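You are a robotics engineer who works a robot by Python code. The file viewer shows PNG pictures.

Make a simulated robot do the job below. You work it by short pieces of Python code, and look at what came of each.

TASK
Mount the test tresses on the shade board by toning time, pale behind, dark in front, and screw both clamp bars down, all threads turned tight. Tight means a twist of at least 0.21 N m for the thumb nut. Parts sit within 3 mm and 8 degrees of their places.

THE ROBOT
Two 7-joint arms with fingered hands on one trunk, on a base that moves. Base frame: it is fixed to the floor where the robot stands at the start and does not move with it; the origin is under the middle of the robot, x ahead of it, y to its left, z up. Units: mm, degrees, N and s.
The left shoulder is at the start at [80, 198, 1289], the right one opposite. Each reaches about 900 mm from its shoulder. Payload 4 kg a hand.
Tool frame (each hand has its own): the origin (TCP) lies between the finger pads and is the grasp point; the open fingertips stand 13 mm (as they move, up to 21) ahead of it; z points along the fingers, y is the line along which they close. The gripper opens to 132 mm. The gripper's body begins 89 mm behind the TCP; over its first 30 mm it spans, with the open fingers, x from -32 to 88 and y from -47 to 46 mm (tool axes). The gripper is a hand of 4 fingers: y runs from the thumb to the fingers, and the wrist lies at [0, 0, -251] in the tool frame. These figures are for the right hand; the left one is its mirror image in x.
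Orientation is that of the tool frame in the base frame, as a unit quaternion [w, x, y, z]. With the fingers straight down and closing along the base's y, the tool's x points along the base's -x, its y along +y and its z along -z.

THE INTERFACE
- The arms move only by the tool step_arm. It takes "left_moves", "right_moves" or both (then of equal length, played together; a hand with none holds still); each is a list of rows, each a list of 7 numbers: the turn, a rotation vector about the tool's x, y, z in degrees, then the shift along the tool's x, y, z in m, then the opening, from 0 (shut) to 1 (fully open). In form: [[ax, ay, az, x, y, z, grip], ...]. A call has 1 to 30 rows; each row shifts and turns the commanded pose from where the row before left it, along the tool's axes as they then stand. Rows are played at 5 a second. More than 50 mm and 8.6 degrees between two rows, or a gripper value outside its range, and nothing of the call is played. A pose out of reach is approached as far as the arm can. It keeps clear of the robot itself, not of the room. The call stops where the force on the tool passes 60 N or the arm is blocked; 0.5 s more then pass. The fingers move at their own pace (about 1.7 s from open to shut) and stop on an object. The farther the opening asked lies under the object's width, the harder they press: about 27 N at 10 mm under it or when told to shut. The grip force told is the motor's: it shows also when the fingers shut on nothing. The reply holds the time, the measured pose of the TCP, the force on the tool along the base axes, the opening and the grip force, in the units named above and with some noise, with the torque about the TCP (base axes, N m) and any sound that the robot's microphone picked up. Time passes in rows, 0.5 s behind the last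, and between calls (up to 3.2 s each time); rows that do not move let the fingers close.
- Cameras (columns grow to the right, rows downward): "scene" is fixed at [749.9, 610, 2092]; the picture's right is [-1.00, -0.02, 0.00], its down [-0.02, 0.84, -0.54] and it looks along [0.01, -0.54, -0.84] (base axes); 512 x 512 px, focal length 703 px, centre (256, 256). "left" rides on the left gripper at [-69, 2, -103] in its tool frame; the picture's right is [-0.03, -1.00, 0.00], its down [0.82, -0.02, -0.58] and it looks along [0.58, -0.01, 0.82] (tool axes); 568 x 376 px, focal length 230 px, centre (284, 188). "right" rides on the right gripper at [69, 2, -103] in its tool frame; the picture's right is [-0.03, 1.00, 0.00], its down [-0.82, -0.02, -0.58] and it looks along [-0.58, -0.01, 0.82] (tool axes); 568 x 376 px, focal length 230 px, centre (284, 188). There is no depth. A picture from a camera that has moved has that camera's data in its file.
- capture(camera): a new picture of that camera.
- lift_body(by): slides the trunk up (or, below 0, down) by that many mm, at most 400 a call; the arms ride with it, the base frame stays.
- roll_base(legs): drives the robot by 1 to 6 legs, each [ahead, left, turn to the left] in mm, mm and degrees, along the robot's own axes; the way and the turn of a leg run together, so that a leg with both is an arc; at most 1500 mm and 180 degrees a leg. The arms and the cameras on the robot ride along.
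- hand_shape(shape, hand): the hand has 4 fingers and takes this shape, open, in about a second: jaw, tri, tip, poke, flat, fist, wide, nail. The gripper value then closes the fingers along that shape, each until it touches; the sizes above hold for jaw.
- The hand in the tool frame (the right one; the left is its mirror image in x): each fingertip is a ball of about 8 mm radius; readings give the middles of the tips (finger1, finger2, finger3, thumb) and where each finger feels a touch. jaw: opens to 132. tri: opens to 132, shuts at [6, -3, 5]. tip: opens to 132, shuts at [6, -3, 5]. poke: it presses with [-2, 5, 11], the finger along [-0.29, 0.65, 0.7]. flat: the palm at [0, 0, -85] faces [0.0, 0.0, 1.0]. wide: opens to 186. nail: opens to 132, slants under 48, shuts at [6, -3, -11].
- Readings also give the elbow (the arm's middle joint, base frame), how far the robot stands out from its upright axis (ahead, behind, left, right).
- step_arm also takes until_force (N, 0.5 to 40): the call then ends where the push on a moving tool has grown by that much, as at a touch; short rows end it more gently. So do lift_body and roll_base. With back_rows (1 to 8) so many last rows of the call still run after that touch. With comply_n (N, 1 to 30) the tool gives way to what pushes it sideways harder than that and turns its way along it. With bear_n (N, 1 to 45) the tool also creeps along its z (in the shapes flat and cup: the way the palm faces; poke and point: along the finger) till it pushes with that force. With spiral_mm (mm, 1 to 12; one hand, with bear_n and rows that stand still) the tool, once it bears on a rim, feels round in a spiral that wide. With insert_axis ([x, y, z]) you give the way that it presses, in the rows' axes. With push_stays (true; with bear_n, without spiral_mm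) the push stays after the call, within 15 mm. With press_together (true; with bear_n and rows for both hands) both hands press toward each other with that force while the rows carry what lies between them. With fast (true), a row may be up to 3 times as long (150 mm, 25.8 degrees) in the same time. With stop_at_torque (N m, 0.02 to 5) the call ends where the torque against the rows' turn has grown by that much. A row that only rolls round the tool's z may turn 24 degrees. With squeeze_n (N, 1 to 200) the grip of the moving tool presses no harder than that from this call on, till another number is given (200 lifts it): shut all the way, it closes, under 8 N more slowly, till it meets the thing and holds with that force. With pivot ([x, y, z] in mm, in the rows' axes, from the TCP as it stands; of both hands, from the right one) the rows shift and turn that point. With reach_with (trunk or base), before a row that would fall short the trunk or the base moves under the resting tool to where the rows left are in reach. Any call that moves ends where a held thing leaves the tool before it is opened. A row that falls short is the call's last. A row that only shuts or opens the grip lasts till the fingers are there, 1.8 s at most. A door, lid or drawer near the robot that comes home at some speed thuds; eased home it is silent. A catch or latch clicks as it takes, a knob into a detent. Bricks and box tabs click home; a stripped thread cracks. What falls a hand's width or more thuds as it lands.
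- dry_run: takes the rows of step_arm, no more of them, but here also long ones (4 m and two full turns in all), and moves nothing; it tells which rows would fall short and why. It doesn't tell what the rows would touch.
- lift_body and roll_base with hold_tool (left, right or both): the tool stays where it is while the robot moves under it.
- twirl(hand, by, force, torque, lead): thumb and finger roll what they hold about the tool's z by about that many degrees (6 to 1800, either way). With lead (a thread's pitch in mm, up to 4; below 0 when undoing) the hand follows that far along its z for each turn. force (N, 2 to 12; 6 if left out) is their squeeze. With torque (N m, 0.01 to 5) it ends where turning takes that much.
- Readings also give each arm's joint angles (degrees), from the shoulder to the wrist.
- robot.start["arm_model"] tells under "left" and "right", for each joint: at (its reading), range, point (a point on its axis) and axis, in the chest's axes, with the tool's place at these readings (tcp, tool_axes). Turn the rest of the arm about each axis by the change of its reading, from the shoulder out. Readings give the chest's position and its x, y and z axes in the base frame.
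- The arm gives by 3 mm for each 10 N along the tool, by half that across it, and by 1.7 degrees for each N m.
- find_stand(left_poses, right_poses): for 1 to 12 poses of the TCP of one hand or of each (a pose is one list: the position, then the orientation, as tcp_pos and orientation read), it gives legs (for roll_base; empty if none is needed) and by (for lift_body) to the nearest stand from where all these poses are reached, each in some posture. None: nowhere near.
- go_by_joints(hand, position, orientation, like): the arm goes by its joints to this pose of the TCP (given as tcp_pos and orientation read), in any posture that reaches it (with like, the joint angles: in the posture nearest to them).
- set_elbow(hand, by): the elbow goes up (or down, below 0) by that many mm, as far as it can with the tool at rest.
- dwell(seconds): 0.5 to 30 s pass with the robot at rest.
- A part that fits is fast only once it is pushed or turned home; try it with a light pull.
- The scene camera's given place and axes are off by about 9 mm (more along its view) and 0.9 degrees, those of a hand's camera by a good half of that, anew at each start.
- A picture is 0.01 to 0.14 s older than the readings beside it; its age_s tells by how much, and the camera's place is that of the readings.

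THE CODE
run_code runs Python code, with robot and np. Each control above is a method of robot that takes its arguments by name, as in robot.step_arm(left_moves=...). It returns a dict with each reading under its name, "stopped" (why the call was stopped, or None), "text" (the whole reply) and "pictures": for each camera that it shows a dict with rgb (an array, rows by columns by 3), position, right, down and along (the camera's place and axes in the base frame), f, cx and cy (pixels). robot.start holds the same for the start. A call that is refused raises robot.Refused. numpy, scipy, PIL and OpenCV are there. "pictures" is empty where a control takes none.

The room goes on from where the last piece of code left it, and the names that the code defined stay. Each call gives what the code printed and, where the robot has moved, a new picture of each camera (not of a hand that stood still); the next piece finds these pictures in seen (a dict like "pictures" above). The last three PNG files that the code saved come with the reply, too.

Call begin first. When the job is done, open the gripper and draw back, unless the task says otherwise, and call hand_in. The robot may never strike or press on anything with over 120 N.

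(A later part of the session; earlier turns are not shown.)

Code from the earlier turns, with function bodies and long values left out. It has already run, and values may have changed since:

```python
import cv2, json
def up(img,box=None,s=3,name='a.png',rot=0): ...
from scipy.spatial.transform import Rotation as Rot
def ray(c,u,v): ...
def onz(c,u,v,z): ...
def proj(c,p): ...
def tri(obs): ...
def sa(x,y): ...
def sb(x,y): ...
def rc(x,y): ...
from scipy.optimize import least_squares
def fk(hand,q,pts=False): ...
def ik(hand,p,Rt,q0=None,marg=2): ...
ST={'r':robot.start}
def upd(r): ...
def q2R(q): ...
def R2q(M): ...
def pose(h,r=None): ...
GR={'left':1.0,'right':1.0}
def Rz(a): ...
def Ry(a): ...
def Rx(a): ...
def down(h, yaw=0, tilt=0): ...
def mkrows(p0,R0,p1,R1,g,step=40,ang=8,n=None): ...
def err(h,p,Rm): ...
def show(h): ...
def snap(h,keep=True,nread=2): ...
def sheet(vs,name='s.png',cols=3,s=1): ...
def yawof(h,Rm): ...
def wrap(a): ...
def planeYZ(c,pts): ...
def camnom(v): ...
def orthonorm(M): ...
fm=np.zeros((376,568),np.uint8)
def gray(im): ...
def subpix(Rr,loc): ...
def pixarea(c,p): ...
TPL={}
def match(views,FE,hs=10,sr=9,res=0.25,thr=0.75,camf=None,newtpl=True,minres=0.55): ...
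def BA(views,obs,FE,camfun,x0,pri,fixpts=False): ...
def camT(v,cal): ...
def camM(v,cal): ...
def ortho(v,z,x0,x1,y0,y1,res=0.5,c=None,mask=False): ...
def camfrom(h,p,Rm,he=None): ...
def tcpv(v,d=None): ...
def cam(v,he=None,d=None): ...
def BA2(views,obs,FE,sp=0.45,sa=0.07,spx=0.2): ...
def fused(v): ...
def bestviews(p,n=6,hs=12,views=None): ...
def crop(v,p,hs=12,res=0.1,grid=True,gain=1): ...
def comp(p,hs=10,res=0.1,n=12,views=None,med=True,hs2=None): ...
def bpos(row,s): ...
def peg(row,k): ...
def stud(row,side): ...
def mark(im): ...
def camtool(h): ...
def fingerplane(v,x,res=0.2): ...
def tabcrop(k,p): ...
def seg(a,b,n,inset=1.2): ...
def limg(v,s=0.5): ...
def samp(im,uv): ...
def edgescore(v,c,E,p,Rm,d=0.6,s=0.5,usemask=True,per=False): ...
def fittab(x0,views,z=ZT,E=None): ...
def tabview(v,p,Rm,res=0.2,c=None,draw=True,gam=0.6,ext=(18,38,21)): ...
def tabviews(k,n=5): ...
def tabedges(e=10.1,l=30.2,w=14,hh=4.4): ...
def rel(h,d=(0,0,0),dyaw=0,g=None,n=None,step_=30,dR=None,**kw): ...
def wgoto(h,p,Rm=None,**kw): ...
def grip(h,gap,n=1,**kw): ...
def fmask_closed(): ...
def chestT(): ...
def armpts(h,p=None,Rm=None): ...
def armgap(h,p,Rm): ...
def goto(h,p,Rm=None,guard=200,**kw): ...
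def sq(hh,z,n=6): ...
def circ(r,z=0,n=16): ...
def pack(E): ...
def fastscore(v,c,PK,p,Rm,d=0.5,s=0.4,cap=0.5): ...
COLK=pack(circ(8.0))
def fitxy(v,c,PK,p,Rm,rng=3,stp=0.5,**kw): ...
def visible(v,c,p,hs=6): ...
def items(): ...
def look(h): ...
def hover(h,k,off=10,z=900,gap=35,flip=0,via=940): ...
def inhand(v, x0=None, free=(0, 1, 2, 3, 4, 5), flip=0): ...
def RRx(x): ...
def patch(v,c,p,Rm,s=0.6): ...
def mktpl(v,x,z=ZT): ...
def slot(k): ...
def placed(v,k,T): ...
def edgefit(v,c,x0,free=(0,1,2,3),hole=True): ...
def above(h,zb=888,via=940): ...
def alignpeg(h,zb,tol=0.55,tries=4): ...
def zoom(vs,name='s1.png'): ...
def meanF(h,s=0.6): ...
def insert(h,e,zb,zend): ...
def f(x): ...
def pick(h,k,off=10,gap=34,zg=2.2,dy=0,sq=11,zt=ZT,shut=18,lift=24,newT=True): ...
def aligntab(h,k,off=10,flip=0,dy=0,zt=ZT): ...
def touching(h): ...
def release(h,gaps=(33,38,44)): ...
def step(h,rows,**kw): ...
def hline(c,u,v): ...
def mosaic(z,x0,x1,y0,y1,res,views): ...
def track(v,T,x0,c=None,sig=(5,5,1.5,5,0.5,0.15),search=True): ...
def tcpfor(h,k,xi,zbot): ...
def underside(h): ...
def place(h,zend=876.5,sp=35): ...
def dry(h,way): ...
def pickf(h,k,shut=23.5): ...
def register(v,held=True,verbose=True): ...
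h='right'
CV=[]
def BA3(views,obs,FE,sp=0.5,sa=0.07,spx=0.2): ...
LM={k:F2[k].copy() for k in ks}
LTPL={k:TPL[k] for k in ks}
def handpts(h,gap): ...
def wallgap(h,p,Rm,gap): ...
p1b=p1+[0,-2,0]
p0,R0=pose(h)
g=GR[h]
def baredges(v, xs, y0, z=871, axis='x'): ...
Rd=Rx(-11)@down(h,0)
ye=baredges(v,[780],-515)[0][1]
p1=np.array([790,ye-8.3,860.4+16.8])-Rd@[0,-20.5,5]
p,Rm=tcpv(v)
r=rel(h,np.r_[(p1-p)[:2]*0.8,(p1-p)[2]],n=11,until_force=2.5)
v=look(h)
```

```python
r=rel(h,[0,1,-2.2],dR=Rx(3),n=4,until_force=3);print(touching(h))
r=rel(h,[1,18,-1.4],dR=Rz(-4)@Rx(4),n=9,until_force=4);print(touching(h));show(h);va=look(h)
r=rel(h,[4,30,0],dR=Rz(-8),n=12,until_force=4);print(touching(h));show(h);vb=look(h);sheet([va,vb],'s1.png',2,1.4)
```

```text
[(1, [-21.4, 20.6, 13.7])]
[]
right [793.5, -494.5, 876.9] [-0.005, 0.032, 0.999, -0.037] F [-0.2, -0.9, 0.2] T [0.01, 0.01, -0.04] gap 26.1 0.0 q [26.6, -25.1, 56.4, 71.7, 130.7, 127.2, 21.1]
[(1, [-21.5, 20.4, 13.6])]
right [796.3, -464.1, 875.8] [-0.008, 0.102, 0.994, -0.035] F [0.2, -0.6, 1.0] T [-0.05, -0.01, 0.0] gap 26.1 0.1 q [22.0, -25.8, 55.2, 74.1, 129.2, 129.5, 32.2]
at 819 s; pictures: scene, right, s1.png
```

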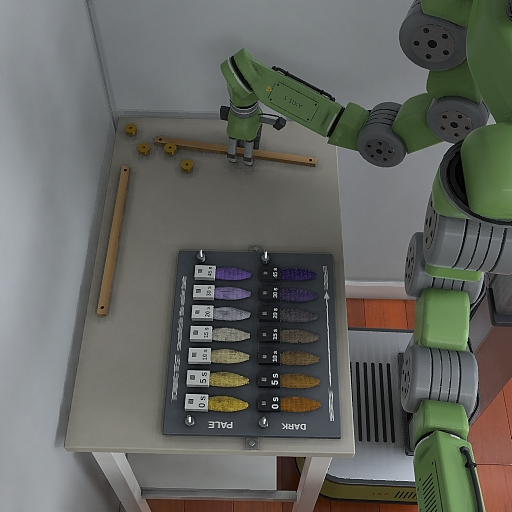

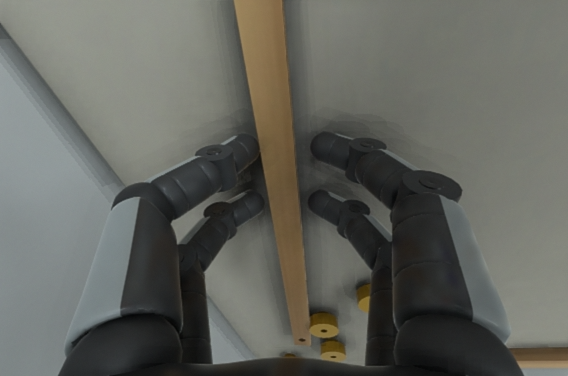

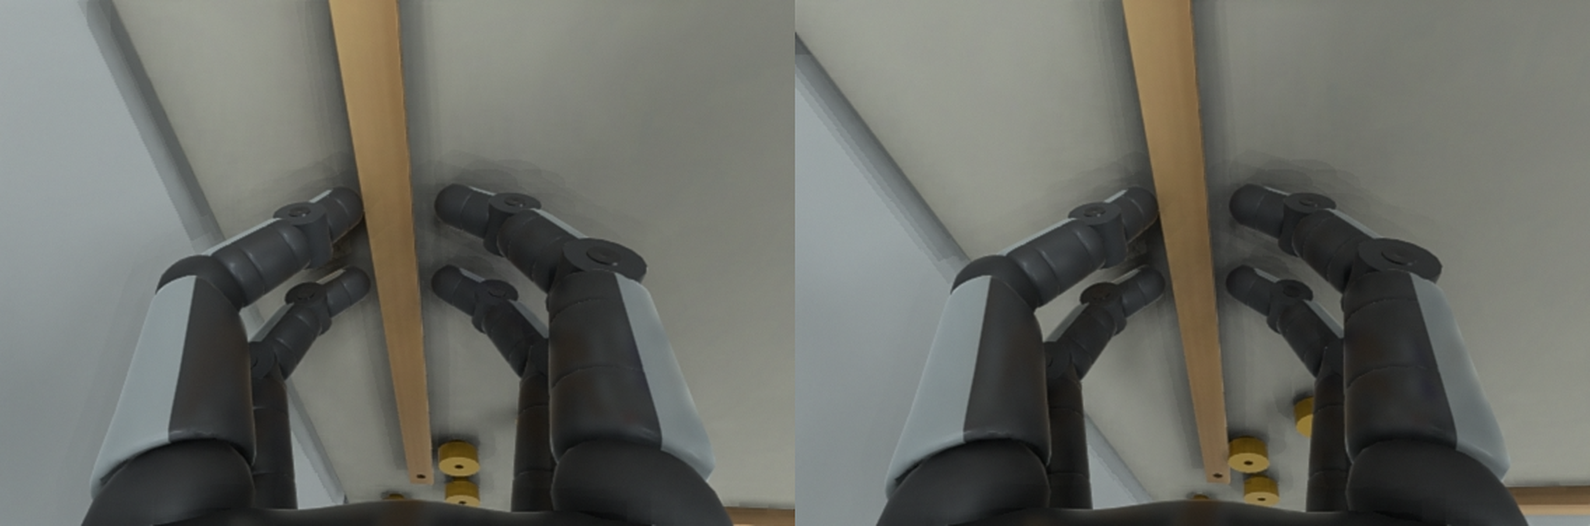

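```python
rel(h,[0,-3,0]);rel(h,[0,0,40],step_=15)
NV=[]
for p,yw in [((830,-465,930),-13),((920,-475,925),-13),((985,-470,925),-20),((1000,-440,930),0),((960,-420,930),-45),((850,-440,940),160)]:
    print(wallgap(h,np.array(p),down(h,yw),34),end=' ');r=wgoto(h,p,down(h,yw),g=34/132,step_=30);NV.append(look(h))
show(h);sheet(NV,'s1.png',3)
```

```text
(209, 43, np.float64(916.5)) (119, 33, np.float64(911.5)) (56, 37, np.float64(911.5)) (38, 68, np.float64(916.5)) (86, 88, np.float64(916.5)) (160, 67, np.float64(926.5)) right [851.5, -442.9, 942.5] [-0.001, 0.985, -0.174, 0.0] F [0.1, 0.4, -0.9] T [0.05, -0.02, -0.03] gap 33.9 0.1 q [18.5, -26.0, 82.3, 47.1, 133.1, 129.9, -135.3]
at 836 s; pictures: scene, right, s1.png
```

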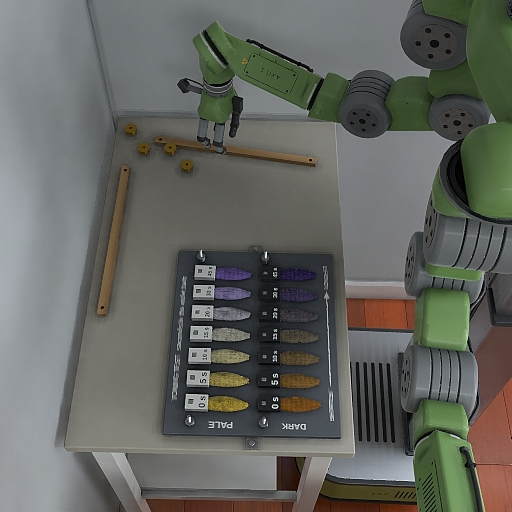

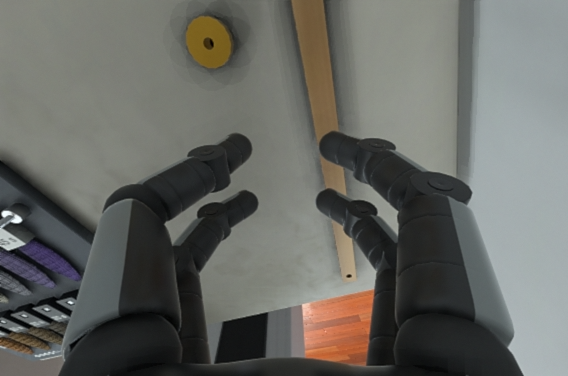

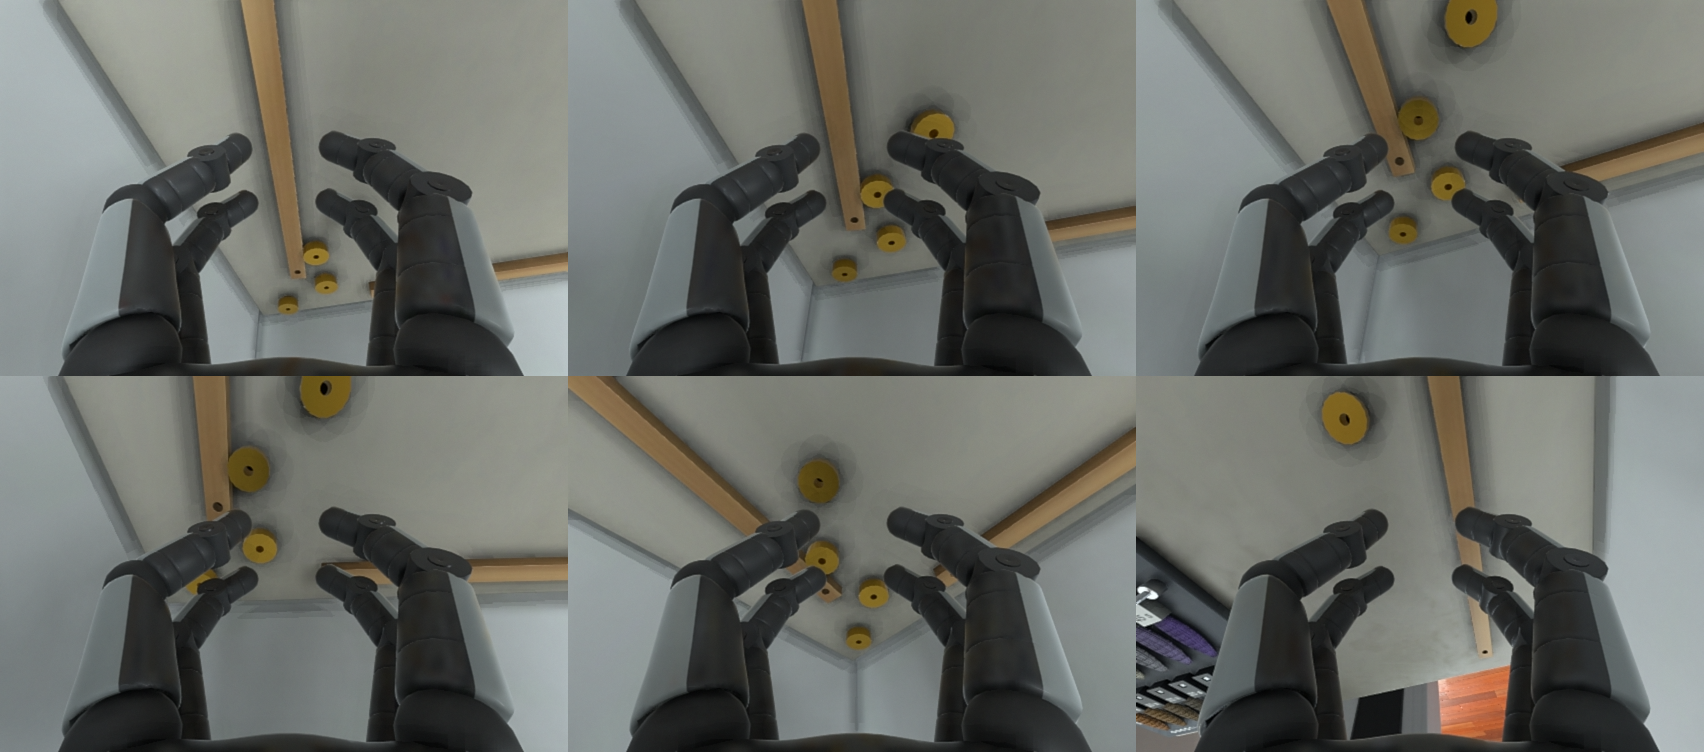

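```python
def darkspot(v,p,r=3.5,rng=8,res=0.2,c=None):
    c=c or cam(v);hs=rng+r+3;im,m,dep=ortho(v,p[2],p[0]-hs,p[0]+hs,p[1]-hs,p[1]+hs,res,c,True)
    g=np.log(im[...,0].astype(np.float32)+10);n=int((r+2)/res);yy,xx=np.mgrid[-n:n+1,-n:n+1]*res;rr=np.hypot(xx,yy)
    inn=np.clip((r-rr)/0.6+.5,0,1);out=(1-inn)*(rr<r+2);K=(out/out.sum()-inn/inn.sum()).astype(np.float32)
    Rr=cv2.matchTemplate(g,K,cv2.TM_CCORR);ok=cv2.matchTemplate(m.astype(np.float32),np.ones_like(K)/K.size,cv2.TM_CCORR)>0.9
    _,mx,_,loc=cv2.minMaxLoc(Rr*ok);s=subpix(Rr,loc)
    if s is None or mx<0.2: return None
    return np.array([p[0]+hs-(s[1]+n)*res,p[1]+hs-(s[0]+n)*res,p[2]]),mx
F3={'hf':onz(cam(NV[2]),263,161,871),'hn':onz(cam(NV[5]),349,276,871),'A':onz(cam(NV[4]),251,105,875.5),'B':onz(cam(NV[2]),282,119,875.5),'C':onz(cam(NV[2]),312,185,875.5),'D':onz(cam(NV[2]),267,232,875.5)}
for it in range(2):
    obs=[]
    for k,p in F3.items():
        for i,v in enumerate(NV):
            c=cam(v)
            if (p-c['position'])@c['along']<20: continue
            r=darkspot(v,p,3.6 if k[0]=='h' else 3.2,4)
            if r: obs.append((k,i,proj(c,r[0]),r[1]))
    ks,ob=BA3(NV,obs,F3,spx=0.25)
for k in F3: print(k,F3[k].round(2),[(o[1],(proj(cam(NV[o[1]]),F3[k])-o[2]).round(1).tolist()) for o in obs if o[0]==k])
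r=darkspot(NV[5],np.r_[F3['hn'][:2],F3['hf'][2]],3.6,4);print(r,np.linalg.norm(r[0]-F3['hf']))
sheet([crop(NV[2],F3['hf'],16,0.08),crop(NV[3],F3['hf'],16,0.08),crop(NV[2],F3['A'],16,0.08),crop(NV[5],F3['A'],16,0.08)],'s1.png',4)
```

```text
hf [ 987.23 -491.15  877.48] [(0, [-0.1, 1.0]), (1, [-0.2, -0.2]), (2, [-2.7, -2.9]), (3, [2.4, 20.1])]
hn [ 642.85 -447.4   871.  ] [(5, [0.6, 0.8])]
A [ 925.1  -417.82  874.4 ] [(2, [0.1, 0.1]), (3, [-0.1, -0.2]), (4, [0.0, -0.1]), (5, [-0.0, -0.1])]
B [ 967.47 -465.74  875.16] [(0, [0.3, -0.1]), (2, [0.1, 0.2]), (3, [-0.2, -0.2])]
C [1028.92 -463.74  874.39] [(0, [0.0, -0.2]), (1, [0.3, 0.2]), (2, [-0.0, -0.0]), (3, [-0.3, -0.1]), (4, [0.1, 0.0])]
D [1066.13 -521.62  874.52] [(0, [-0.1, -0.2]), (1, [0.2, 0.0]), (2, [0.0, 0.2]), (4, [-0.1, 0.0])]
Traceback (most recent call last):
  File "code87", line 21, in <module>
    r=darkspot(NV[5],np.r_[F3['hn'][:2],F3['hf'][2]],3.6,4);print(r,np.linalg.norm(r[0]-F3['hf']))
                                                                                   ~^^^
TypeError: 'NoneType' object is not subscriptable
at 836 s; pictures: none, as the robot has not moved
```

```python
for v in NV: v.pop('d',None)
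F3['hf']=onz(cam(NV[1]),286,220,871)
for it in range(2):
    obs=[]
    for k,p in F3.items():
        for i,v in enumerate(NV):
            c=cam(v);v2=dict(v)
            if k=='hf' and i in (2,3,4): v2['fm']=np.zeros_like(fm)
            if (p-c['position'])@c['along']<20: continue
            r=darkspot(v2,p,3.6 if k[0]=='h' else 3.2,3)
            if r: obs.append((k,i,proj(c,r[0]),r[1]))
    ks,ob=BA3(NV,obs,F3,spx=0.25)
for k in F3: print(k,F3[k].round(2),[(o[1],(proj(cam(NV[o[1]]),F3[k])-o[2]).round(1).tolist()) for o in obs if o[0]==k])
r=darkspot(NV[5],np.r_[F3['hn'][:2],F3['hf'][2]],3.6,4);print(r,np.linalg.norm(r[0]-F3['hf']))
sheet([crop(NV[2],F3['hf'],16,0.08),crop(NV[3],F3['hf'],16,0.08),crop(NV[2],F3['A'],16,0.08),crop(NV[5],F3['A'],16,0.08)],'s1.png',4)
```

```text
hf [ 993.2  -492.07  871.58] [(0, [-0.1, -0.1]), (1, [0.1, 0.0]), (2, [-0.0, 0.1]), (3, [-0.0, 0.0]), (4, [-0.1, -0.1])]
hn [ 642.85 -447.4   871.  ] [(5, [0.5, 0.8])]
A [ 925.05 -417.87  874.42] [(2, [0.0, -0.1]), (3, [-0.1, -0.0]), (4, [0.0, -0.0]), (5, [-0.0, -0.1])]
B [ 967.46 -465.84  874.97] [(0, [0.1, -0.1]), (2, [-0.1, 0.0]), (3, [-0.0, 0.0])]
C [1028.96 -463.75  874.4 ] [(0, [0.0, 0.0]), (1, [0.1, 0.0]), (2, [-0.2, -0.2]), (3, [-0.0, 0.0]), (4, [0.2, 0.1])]
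D [1066.19 -521.55  874.52] [(0, [-0.0, 0.0]), (1, [0.1, -0.1]), (2, [-0.0, 0.1]), (4, [-0.0, 0.0])]
(array([ 645.66646771, -447.18860701,  871.58484504]), 0.8500237464904785) 350.42216204790174
at 836 s; pictures: s1.png
```

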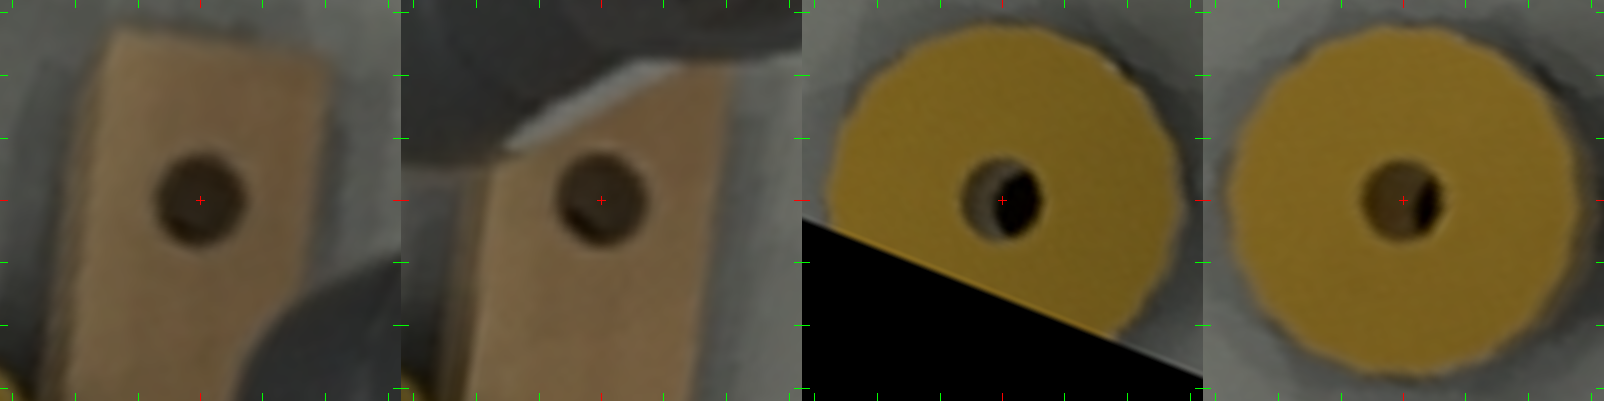

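```python
ZB=871.5
def crossing(v,c,p,n,w=3.0):
    t=np.arange(-w,w+.01,0.1);col=samp(limg(v,0.4),proj(c,p+t[:,None]*n));col=np.exp(col)
    a=col[:12].mean(0);b=col[-12:].mean(0);u=(col-a)@(b-a)/((b-a)@(b-a))
    return t[0]-0.05+(1-u).sum()*0.1,np.linalg.norm(b-a)
def barfit(v,c,x0,free=(1,3),xs=None,hole=True,wid=9.0,ret=False):
    # x0: middle of the top face, yaw, pitch
    x=np.array(x0,float);xs=np.r_[-65:-29:5,-6:7:4,40:166:12] if xs is None else xs;fr=list(free)
    for it in range(3):
        A=RRx(x);O=[]
        for s in xs:
            for sd in (-1,1):
                p=x[:3]+A@[s,sd*wid,0];uv=proj(c,p)
                if not(3<uv[1]<350 and 3<uv[0]<565): continue
                t,con=crossing(v,c,p,A@[0,sd,0],3.5 if it==0 else 2.5)
                if con>20: O.append((sd,ray(c,*proj(c,p+t*(A@[0,sd,0])))))
        H=None
        if hole:
            cc={k:(A.T@(np.array(c[k])-x[:3]*(k=='position')) if k in('position','right','down','along') else c[k]) for k in c}
            r=darkspot(dict(v,fm=np.zeros_like(fm)),np.array([175.,0,0]),3.7,4,c=cc);H=None if r is None else ray(c,*proj(c,x[:3]+A@r[0]))
        def f(y):
            xx=x.copy();xx[fr]=y;B=RRx(xx);e=[]
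            def loc(o,d): o=B.T@(o-xx[:3]);d=B.T@d;return o-d*o[2]/d[2]
            e=[(loc(*r_)[1]-sd*wid)/0.15 for sd,r_ in O]
            if H is not None: q=loc(*H);e+=[(q[0]-175)/0.25,q[1]/0.08]
            return np.array(e)
        r=least_squares(f,x[fr],loss='soft_l1');x[fr]=r.x
    if ret: return x,r.fun,O
    return x,np.median(abs(r.fun))*0.15,H is not None
hn=r[0];BAR=np.r_[(F3['hf']+hn)[:2]/2,ZB,np.degrees(np.arctan2(*(F3['hf']-hn)[[1,0]])),0,0];print(BAR)
def hoverbar(h,B,yaw):
    wgoto(h,[B[0],B[1],930],down(h,yaw),g=27/132,step_=30);wgoto(h,[B[0],B[1],890],down(h,yaw),step_=15)
def alignbar(h,B,tries=3):
    for i in range(tries):
        v=look(h);p,Rm=tcpv(v);x,q,ok=barfit(v,cam(v),B,(0,1,3));u=RRx(B)[:,0]
        lon=(x[:3]-B[:3])@u;tg=x[:3]-u*lon*0.5;d=np.r_[(tg-p)[:2],0];dR=down(h,x[3])@Rm.T;rv=np.degrees(Rot.from_matrix(dR).as_rotvec())
        print('bar',(x-B).round(2),round(q,2),ok,'move',d.round(2),rv.round(2),'z',p[2].round(1))
        if abs(d).max()<0.8 and abs(rv).max()<0.4: break
        rel(h,d*0.8,dR=dR)
    return v,x,p,d
hoverbar(h,BAR,BAR[3]);v,x,p,d=alignbar(h,BAR)
r=rel(h,d*0.5+[0,0,872.5-p[2]],n=14,until_force=2);print(touching(h));rel(h,[0,0,0.5]);v0=look(h);p,Rm=tcpv(v0);print(p,barfit(v0,cam(v0),BAR,(0,1,3)),barfit(v0,cam(v0),BAR,(0,1,2,3,4)));up(v0['rgb'],None,2,'s1.png')
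```

```text
[ 819.43454307 -469.62917073  871.5          -7.35850143    0.            0.        ]
bar [ 0.45 -1.02  0.    0.01  0.    0.  ] 0.09 True move [-0.62 -0.46  0.  ] [-0.    0.08 -0.03] z 889.7
[(0, [20.4, 19.7, 14.3])]
[ 820.64705878 -469.31713262  873.66500119] (array([ 819.84152669, -469.18182568,  871.5       ,   -7.29266925,    0.        ,    0.        ]), np.float64(0.0943736401623756), True) (array([ 813.67528892, -468.38785796,  870.7222231 ,   -7.27796948,   -1.15058795,    0.        ]), np.float64(0.057419665356338356), True)
at 846 s; pictures: scene, right, s1.png
```

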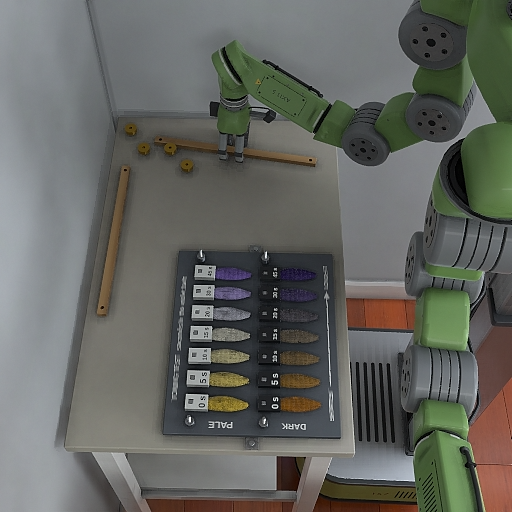

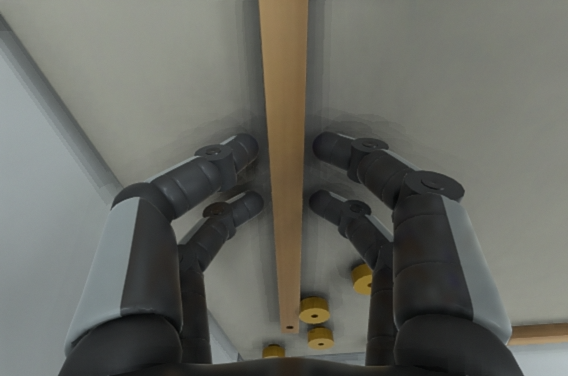

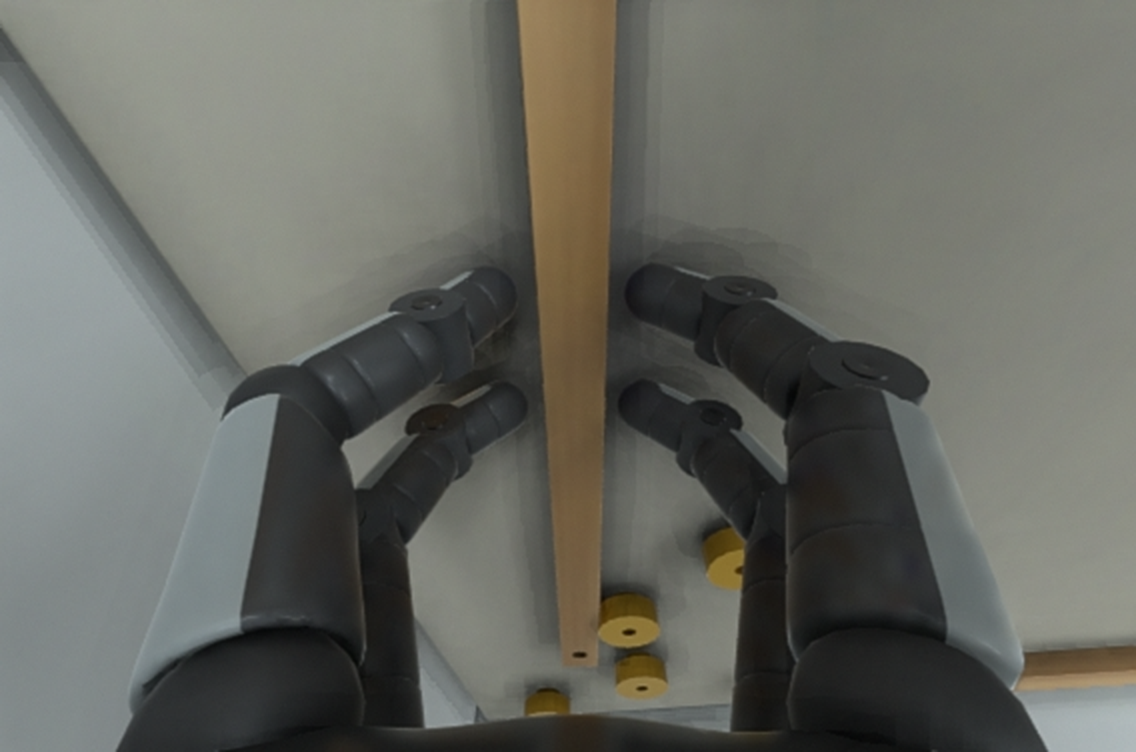

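```python
def tohand(h,p,Rm,B):
    A=down(h,0)@Rm.T;M=A@RRx(B);e=Rot.from_matrix(M).as_euler('ZYX',degrees=True);return np.r_[A@(B[:3]-p),e[0],e[1],0]
Bv=barfit(v0,cam(v0),BAR,(0,1,3))[0];Bv[:2]=(Bv[:2]+BAR[:2])/2;b0=tohand(h,p,Rm,Bv);print(b0.round(2))
cH={hh:camfrom(hh,np.zeros(3),down(hh,0)) for hh in ('left','right')}
print('ref',barfit(v0,cH[h],b0,(1,2,3,4))[0].round(2))
r=grip(h,7,1,squeeze_n=12);print(r[h+'_finger_gap'],r[h+'_gripper_force'],touching(h))
rel(h,[0,-0.5,8],n=4)
for i in range(3):
    v=look(h);b,q,ok=barfit(v,cH[h],b0,(1,2,3,4));print(b.round(2),round(q,2),ok,ST['r'][h+'_finger_gap'],meanF(h,3))
up(v['rgb'],None,2,'s1.png')
```

```text
[-0.99 -0.21 -2.16 -0.05  0.13  0.  ]
ref [-0.99  0.02 -3.19 -0.05 -0.25  0.  ]
13.0 8.0 [(0, [17.8, 9.3, 6.0]), (1, [-18.3, 8.4, 6.3]), (2, [-18.2, -8.8, 5.8]), (3, [19.1, -13.6, 10.9])]
[-0.99 -0.81 -2.35  0.18 -0.03  0.  ] 0.09 True 15.4 [ 0.04 -0.12 -0.41]
[-0.99 -0.81 -2.32  0.18 -0.02  0.  ] 0.09 True 15.4 [-0.02 -0.04 -0.6 ]
[-0.99 -0.81 -2.08  0.14  0.12  0.  ] 0.08 True 15.6 [-0.09  0.04 -0.4 ]
at 859 s; pictures: scene, right, s1.png
```

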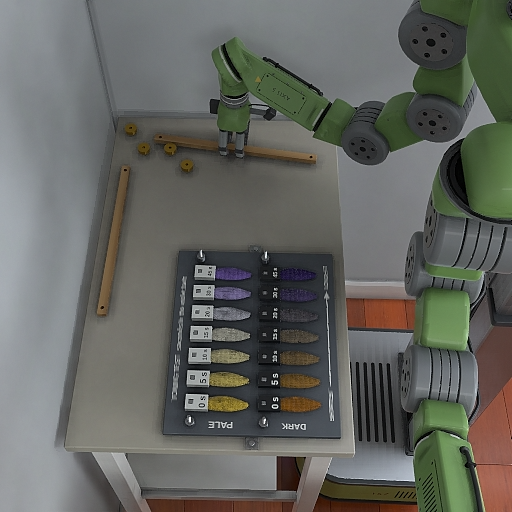

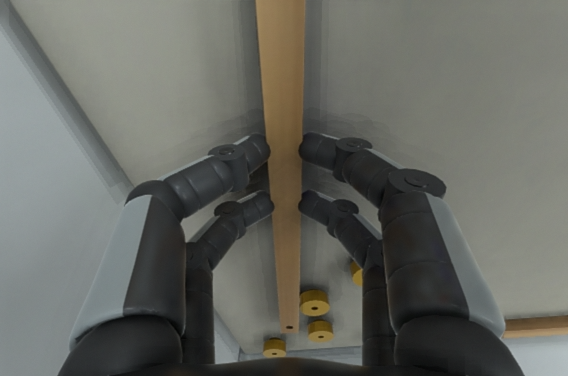

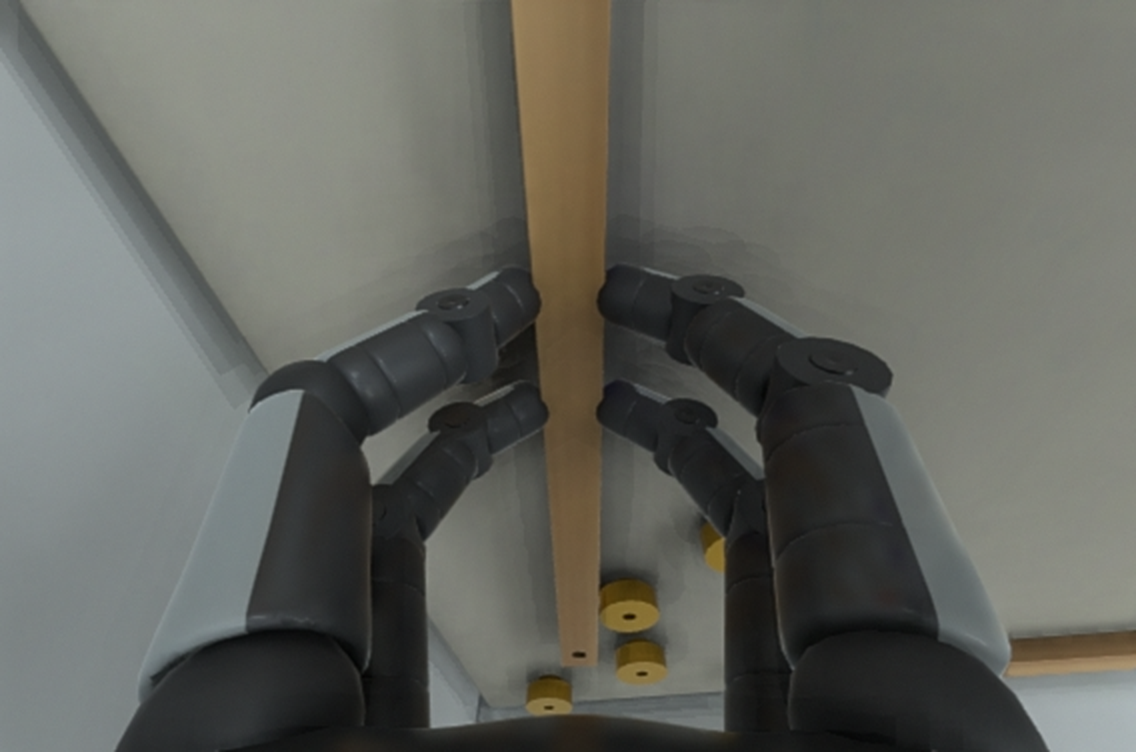

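```python
STUD={}
for row in 'pd':
    for s in (1,-1):
        p=stud(row,s);est=[]
        for v in CV:
            c=cam(v)
            if visible(v,c,p,9) and pixarea(c,p)>0.85:
                x,sc=fitxy(v,c,COLK,p,np.eye(3),2.0);est.append(x)
        print(row,s,np.round(est,1).tolist());STUD[row,s]=p[:2]+np.median(est,0)
for row in 'pd':
    d=STUD[row,1]-STUD[row,-1];print(row,STUD[row,1].round(2),STUD[row,-1].round(2),np.linalg.norm(d).round(2),np.degrees(np.arctan2(d[1],d[0])).round(3))
def refine(v,extra=None,verbose=True):
    v2=dict(v);v2['d']=np.zeros(6)
    if extra is not None: v2['fm']=v['fm']|extra
    TPL.update(LTPL);obs,_=match([v2],LM,hs=8,sr=3,thr=0.7,newtpl=False,minres=0.5)
    if len(obs)<2: print('  few landmarks',len(obs));return 0
    def f(d):
        c=cam(v,None,d);return np.r_[np.concatenate([proj(c,LM[k])-uv for k,i,uv,_ in obs])/0.25,d/np.array([.8,.8,.6,.09,.09,.12])]
    r=least_squares(f,np.zeros(6),loss='soft_l1');v['d']=r.x
    if verbose: print('  refine',r.x.round(2),[o[0] for o in obs],'res',np.round(np.sqrt((r.fun[:-6]**2).mean())*0.25,2))
    return len(obs)
bmask=np.zeros_like(fm);cv2.fillPoly(bmask,[np.array([(252,0),(308,0),(302,340),(276,340)])],1)
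b1=np.array([-1.0,-1.0,-1.3,0.2,0.35,0])
def bartcp(h,row,b,zunder,yaw,pitch=0):
    c=(STUD[row,1]+STUD[row,-1])/2;A=Rz(yaw)@Ry(pitch)@RRx(b).T
    return np.r_[c,zunder+11]-A@b[:3],A@down(h,0)
def rowyaw(row):
    d=STUD[row,1]-STUD[row,-1];return np.degrees(np.arctan2(d[1],d[0]))
rel(h,[0,0,935-pose(h)[0][2]],step_=12)
wgoto(h,[830,-250,935],down(h,-7),step_=18);wgoto(h,[840,-200,935],down(h,91),step_=15,ang=4)
pt,Rt=bartcp(h,'p',b1,920,rowyaw('p'));wgoto(h,pt,Rt,step_=18);v=look(h);refine(v,bmask);print(barfit(v,cH[h],b1,(1,3,4)),touching(h));up(v['rgb'],None,2.5,'s1.png')
```

```text
p 1 [[0.2, -1.0]]
p -1 [[-0.0, -0.1]]
d 1 [[0.2, -0.8], [0.2, -1.0]]
d -1 [[-0.2, -0.1]]
p [864.31 178.81] [ 871.44 -170.2 ] 349.08 91.17
d [732.53 176.21] [ 739.53 -172.96] 349.24 91.148
  refine [-0.69 -0.03  0.15  0.   -0.    0.01] ['d15', 'd20', 't2', 't3', 't8'] res 0.17
(array([-1.        , -0.74794164, -1.3       , -0.11583051,  0.61980501,  0.        ]), np.float64(0.0932817087690756), True) [(0, [17.7, 8.8, 4.8]), (1, [-18.2, 9.2, 5.2]), (2, [-17.7, -8.7, 4.6]), (3, [18.4, -9.0, 5.0])]
at 873 s; pictures: scene, right, s1.png
```

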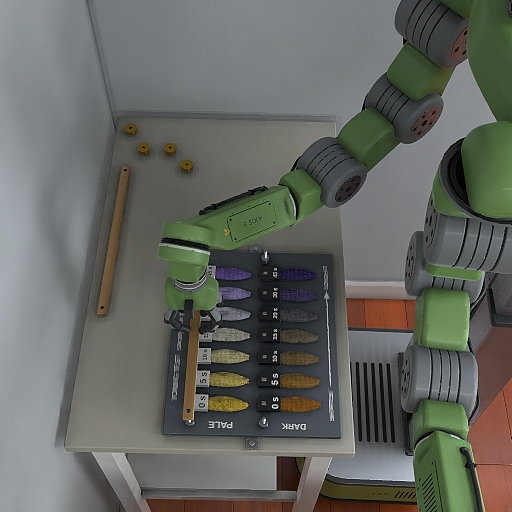

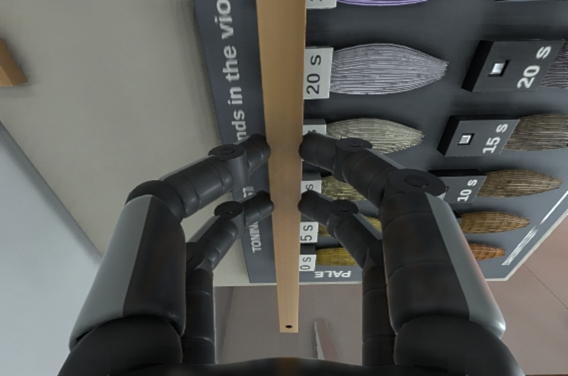

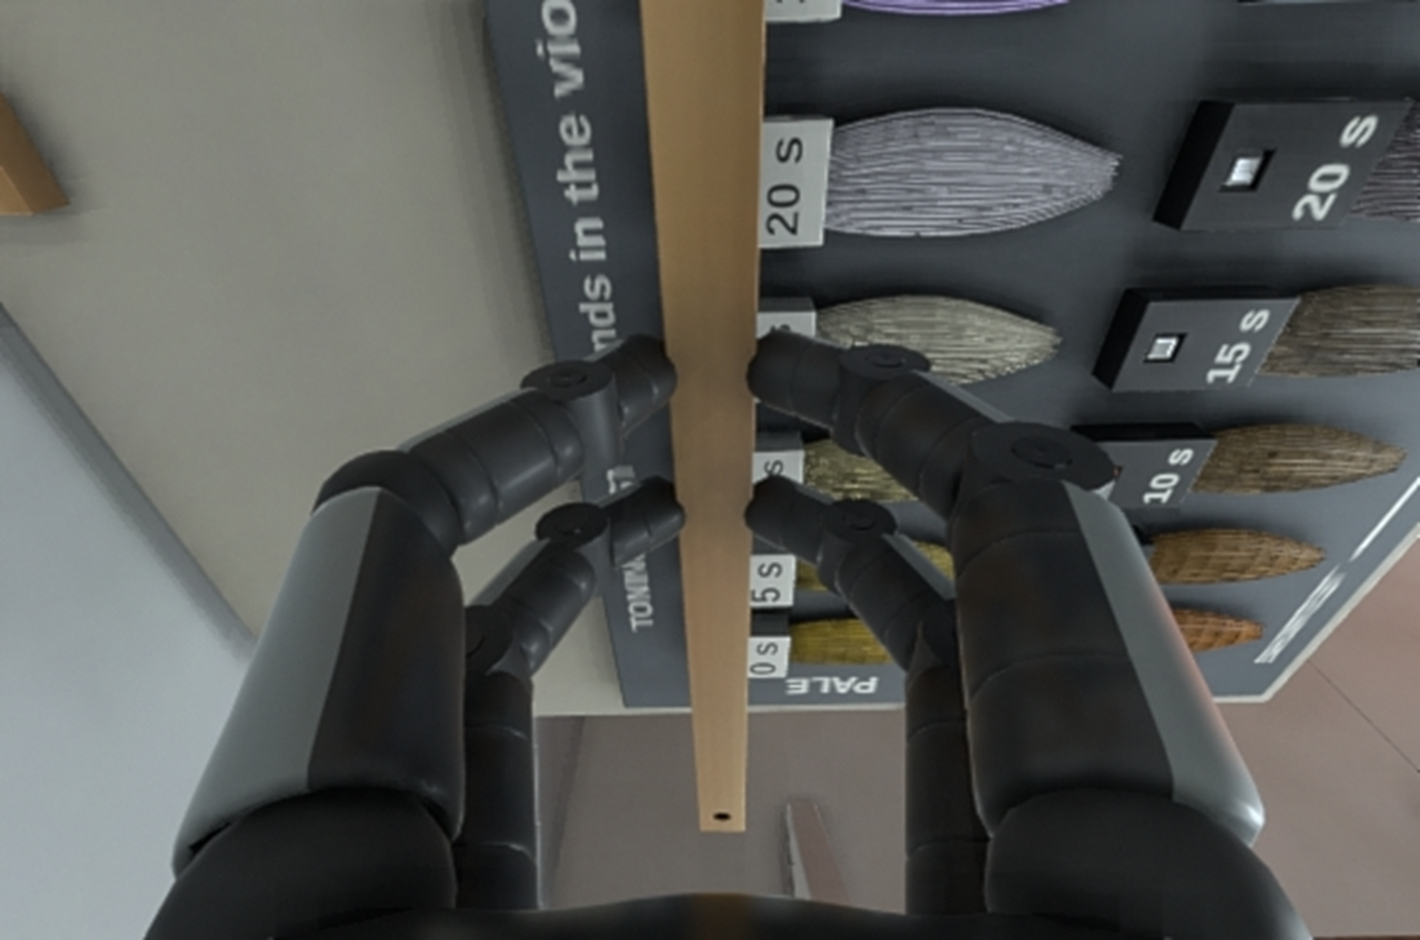

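```python
for row in 'pd':
    c=(STUD[row,1]+STUD[row,-1])/2;u=np.array([np.cos(np.radians(91.17)),np.sin(np.radians(91.17))]);STUD[row,1]=c+175*u;STUD[row,-1]=c-175*u
BH={h:b1}
def barstate(h,row):
    v=look(h);refine(v,bmask);b,q,ok=barfit(v,cH[h],BH[h],(1,3,4));assert ok;BH[h]=b
    p,Rm=tcpv(v);A=Rm@down(h,0).T;ends={}
    for s in (1,-1):
        w=p+A@(b[:3]+RRx(b)@[175*s,0,-11]);ends[s]=np.r_[w[:2]-STUD[row,s],w[2]]
    print('  in hand',b.round(2),'left end',ends[1].round(2),'right end',ends[-1].round(2),'F',ST['r'][h+'_wrist_force'],'T',ST['r'][h+'_ft_torque'])
    return v,p,Rm,b,ends
def baralign(h,row,z,pitch=0.4,tol=0.5,tries=5):
    for i in range(tries):
        v,p,Rm,b,ends=barstate(h,row);pt,Rt=bartcp(h,row,b,z,rowyaw(row),pitch)
        if max(abs(ends[s][:2]).max() for s in ends)<tol and abs(pt[2]-p[2])<1: break
        rv=Rot.from_matrix(Rt@Rm.T).as_rotvec();gain=0.7 if i else 0.9
        rel(h,(pt-p)*[gain,gain,0.9],dR=Rot.from_rotvec(rv*gain).as_matrix(),step_=6)
    return v,ends
v,ends=baralign(h,'p',912.5)
```

```text
refine [-0.65  0.04 -0.18  0.   -0.01  0.  ] ['d15', 'd20', 't2', 't3', 't8'] res 0.16
  in hand [-1.   -0.77 -1.3  -0.11  0.62  0.  ] left end [ -0.48  -1.55 921.01] right end [ -2.24  -1.58 921.84] F [0.1, 0.5, 0.0] T [-0.01, -0.02, 0.02]
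  refine [-0.35 -0.03 -0.18 -0.   -0.02  0.  ] ['d15', 't2', 't3', 't8'] res 0.19
  in hand [-1.   -0.66 -1.3   0.05  0.91  0.  ] left end [ -0.09  -0.39 912.25] right end [ -0.85  -0.39 915.19] F [0.6, -0.3, -0.3] T [0.02, 0.0, -0.01]
  refine [-0.61 -0.34  0.15 -0.03  0.02  0.03] ['d15', 't2', 't3', 't8'] res 0.2
  in hand [-1.   -0.66 -1.3   0.04  0.94  0.  ] left end [ -0.58  -0.55 911.18] right end [  1.55  -0.49 914.36] F [-0.8, -0.7, 0.2] T [0.03, 0.0, 0.0]
  refine [-0.07  0.34 -0.52  0.   -0.04  0.  ] ['d15', 't2', 't3', 't8'] res 0.21
  in hand [-1.   -0.66 -1.3   0.04  0.94  0.  ] left end [ -0.03   0.43 910.85] right end [ -0.99   0.44 914.98] F [-0.8, 0.0, 0.0] T [-0.01, 0.03, -0.01]
  refine [-0.85  0.31 -0.13 -0.02  0.   -0.  ] ['d15', 't2', 't3', 't8'] res 0.2
  in hand [-1.   -0.68 -1.3   0.04  0.94  0.  ] left end [ -0.01   0.42 910.01] right end [ -1.     0.42 913.95] F [0.9, -0.2, -0.8] T [-0.01, 0.03, 0.01]
at 878 s; pictures: scene, right
```

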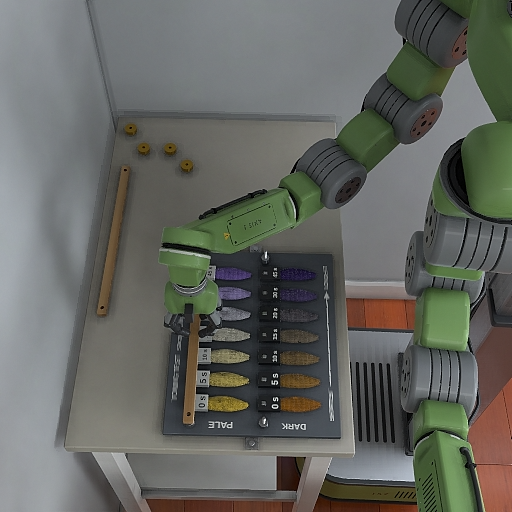

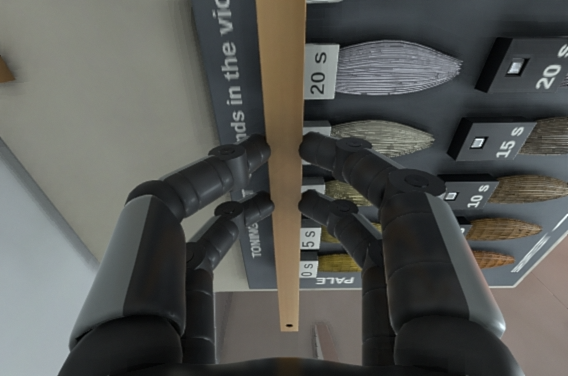

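```python
v,p,Rm,b,ends=barstate(h,'p');print(barfit(v,cH[h],b,(1,2,3,4))[0].round(2),touching(h),ST['r'][h+'_finger_gap'])
def bardown(h,row,ends,dz,fix=0.5,n=None):
    e=(ends[1][:2]+ends[-1][:2])/2;dyaw=np.degrees((ends[1][0]-ends[-1][0])/350)
    r=rel(h,[*(-e*fix),-dz],dyaw=dyaw*fix,n=n or max(2,int(dz)),until_force=2.0)
    return barstate(h,row)
for i in range(3):
    b_=b;v,p,Rm,b,ends=bardown(h,'p',ends,2)
    if abs(b[4]-b_[4])>0.25: break
```

```text
refine [ 0.3  -0.2  -0.19 -0.01 -0.03 -0.01] ['d15', 't2', 't3', 't8'] res 0.17
  in hand [-1.   -0.67 -1.3   0.03  0.94  0.  ] left end [ -1.52  -0.31 912.25] right end [  0.51  -0.25 913.87] F [0.0, 0.3, -0.3] T [0.05, -0.01, -0.02]
[-1.   -0.71 -1.96  0.05  0.73  0.  ] [(0, [17.4, 8.5, 4.9]), (1, [-18.7, 9.0, 4.1]), (2, [-18.1, -9.2, 4.8]), (3, [18.1, -9.2, 4.4])] 15.1
  refine [-0.45 -0.7   0.58 -0.    0.   -0.02] ['d15', 't2', 't3', 't8'] res 0.18
  in hand [-1.   -0.67 -1.3   0.04  0.94  0.  ] left end [ -1.44  -0.32 910.32] right end [  0.72  -0.26 911.8 ] F [-0.2, -0.2, -0.5] T [-0.02, 0.01, 0.01]
  refine [-0.19 -0.95 -0.47 -0.04 -0.01 -0.01] ['d15', 't2', 't3', 't8'] res 0.2
  in hand [-1.   -0.72 -1.3  -0.04  0.93  0.  ] left end [  0.81   0.73 908.47] right end [ -0.62   0.71 910.08] F [0.2, -0.5, 0.4] T [0.03, 0.02, -0.01]
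STOPPED stopped in row 2 (right hand): the force on the tool changed by as much as was asked; the commanded pose now lies on the row's line, as far along as the tool got
  refine [-0.54 -0.42 -0.46 -0.03 -0.   -0.04] ['d15', 't2', 't3', 't8'] res 0.21
  in hand [-1.   -0.69 -1.3  -0.04  0.9   0.  ] left end [  0.7    0.32 907.87] right end [ -0.67   0.3  909.06] F [0.6, -0.3, 0.4] T [0.01, 0.0, 0.04]
at 883 s; pictures: scene, right
```

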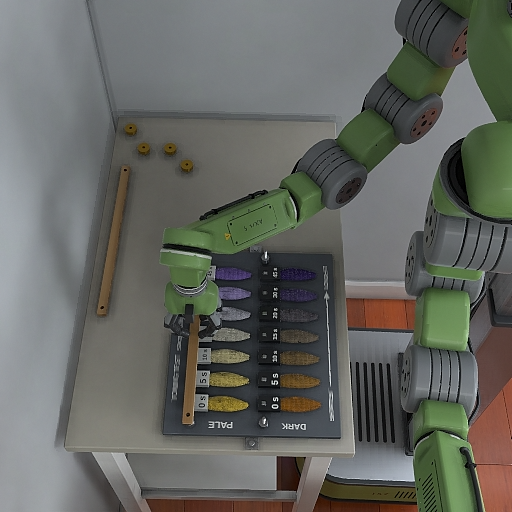

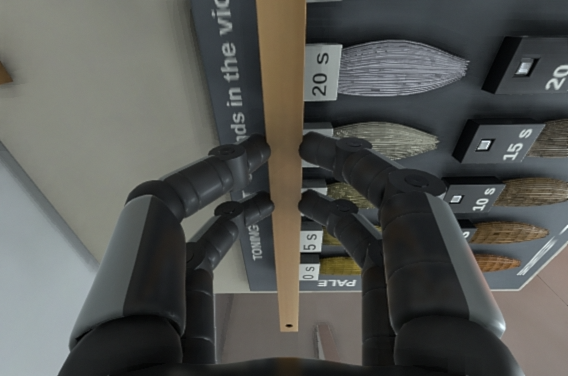

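```python
for i in range(3):
    b_=b;r=rel(h,[0,-0.1,-2],n=2,until_force=3);v,p,Rm,b,ends=barstate(h,'p');print('   mean F',meanF(h))
    if abs(b[4]-b_[4])>0.3 or r['stopped']: break
```

```text
refine [-0.25 -0.38  0.43 -0.03  0.02 -0.  ] ['d15', 't2', 't3', 't7', 't8'] res 0.18
  in hand [-1.   -0.68 -1.3   0.1   0.96  0.  ] left end [  1.01   0.17 905.46] right end [  0.7    0.16 907.26] F [0.3, -1.0, -0.1] T [0.0, -0.01, 0.02]
   mean F [-0.21  0.31 -0.37]
  refine [-0.43 -1.13 -0.31 -0.04  0.   -0.03] ['d15', 't2', 't3', 't7', 't8'] res 0.21
  in hand [-1.   -0.71 -1.3  -0.03  0.92  0.  ] left end [  0.73   0.18 903.74] right end [ -0.64   0.16 905.16] F [-0.6, -0.2, -0.4] T [0.03, 0.02, -0.02]
   mean F [-0.06  0.19 -0.31]
  refine [ 0.19 -0.74  0.45 -0.03  0.02 -0.05] ['d15', 't2', 't3', 't7', 't8'] res 0.18
  in hand [-1.   -0.74 -1.3  -0.08  0.95  0.  ] left end [  0.89   0.13 902.07] right end [ -0.64   0.11 903.57] F [0.8, -0.6, 0.2] T [-0.01, -0.06, 0.01]
   mean F [-0.16 -0.24 -0.7 ]
at 888 s; pictures: scene, right
```

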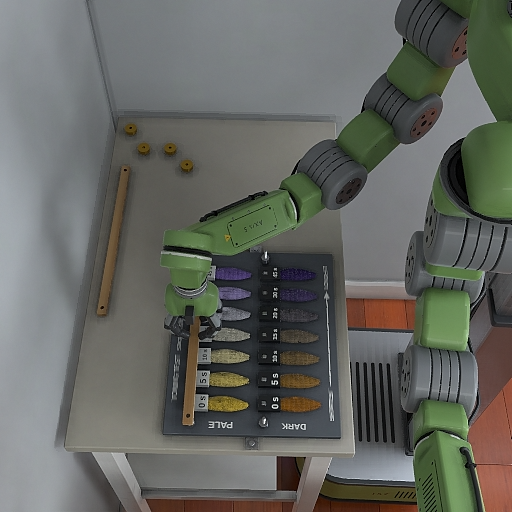

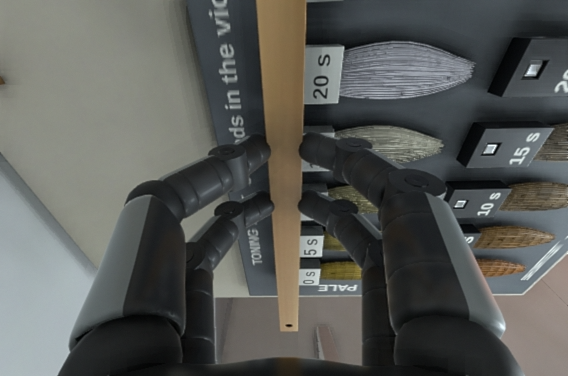

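```python
for i in range(7):
    v=look(h);z=tcpv(v)[0][2]-12.3
    if z<885.8: break
    r=rel(h,[0,0,-min(4,z-884.8)],n=4,until_force=3);F=meanF(h);print(round(z,1),F,ST['r'][h+'_ft_torque'])
    lat=np.clip(F[:2]*0.25,-1,1)*(np.abs(F[:2])>0.9)
    if lat.any(): rel(h,[*lat,0])
    if F[2]>1.5: break
v=look(h);print(tcpv(v)[0],touching(h));up(v['rgb'],None,2.5,'s1.png')
```

```text
902.4 [-0.29 -0.68 -0.88] [0.0, 0.01, 0.02]
897.6 [-0.12  0.14 -0.66] [0.01, 0.05, 0.02]
894.7 [-0.01 -0.09 -0.64] [0.01, 0.02, 0.02]
890.3 [-0.03 -0.63 -0.64] [-0.03, 0.0, 0.03]
[867.18427689   6.69216759 897.81766379] [(0, [18.4, 8.6, 5.7]), (1, [-18.1, 9.6, 4.3]), (2, [-17.8, -8.5, 4.7]), (3, [18.1, -10.0, 4.4])]
at 898 s; pictures: scene, right, s1.png
```

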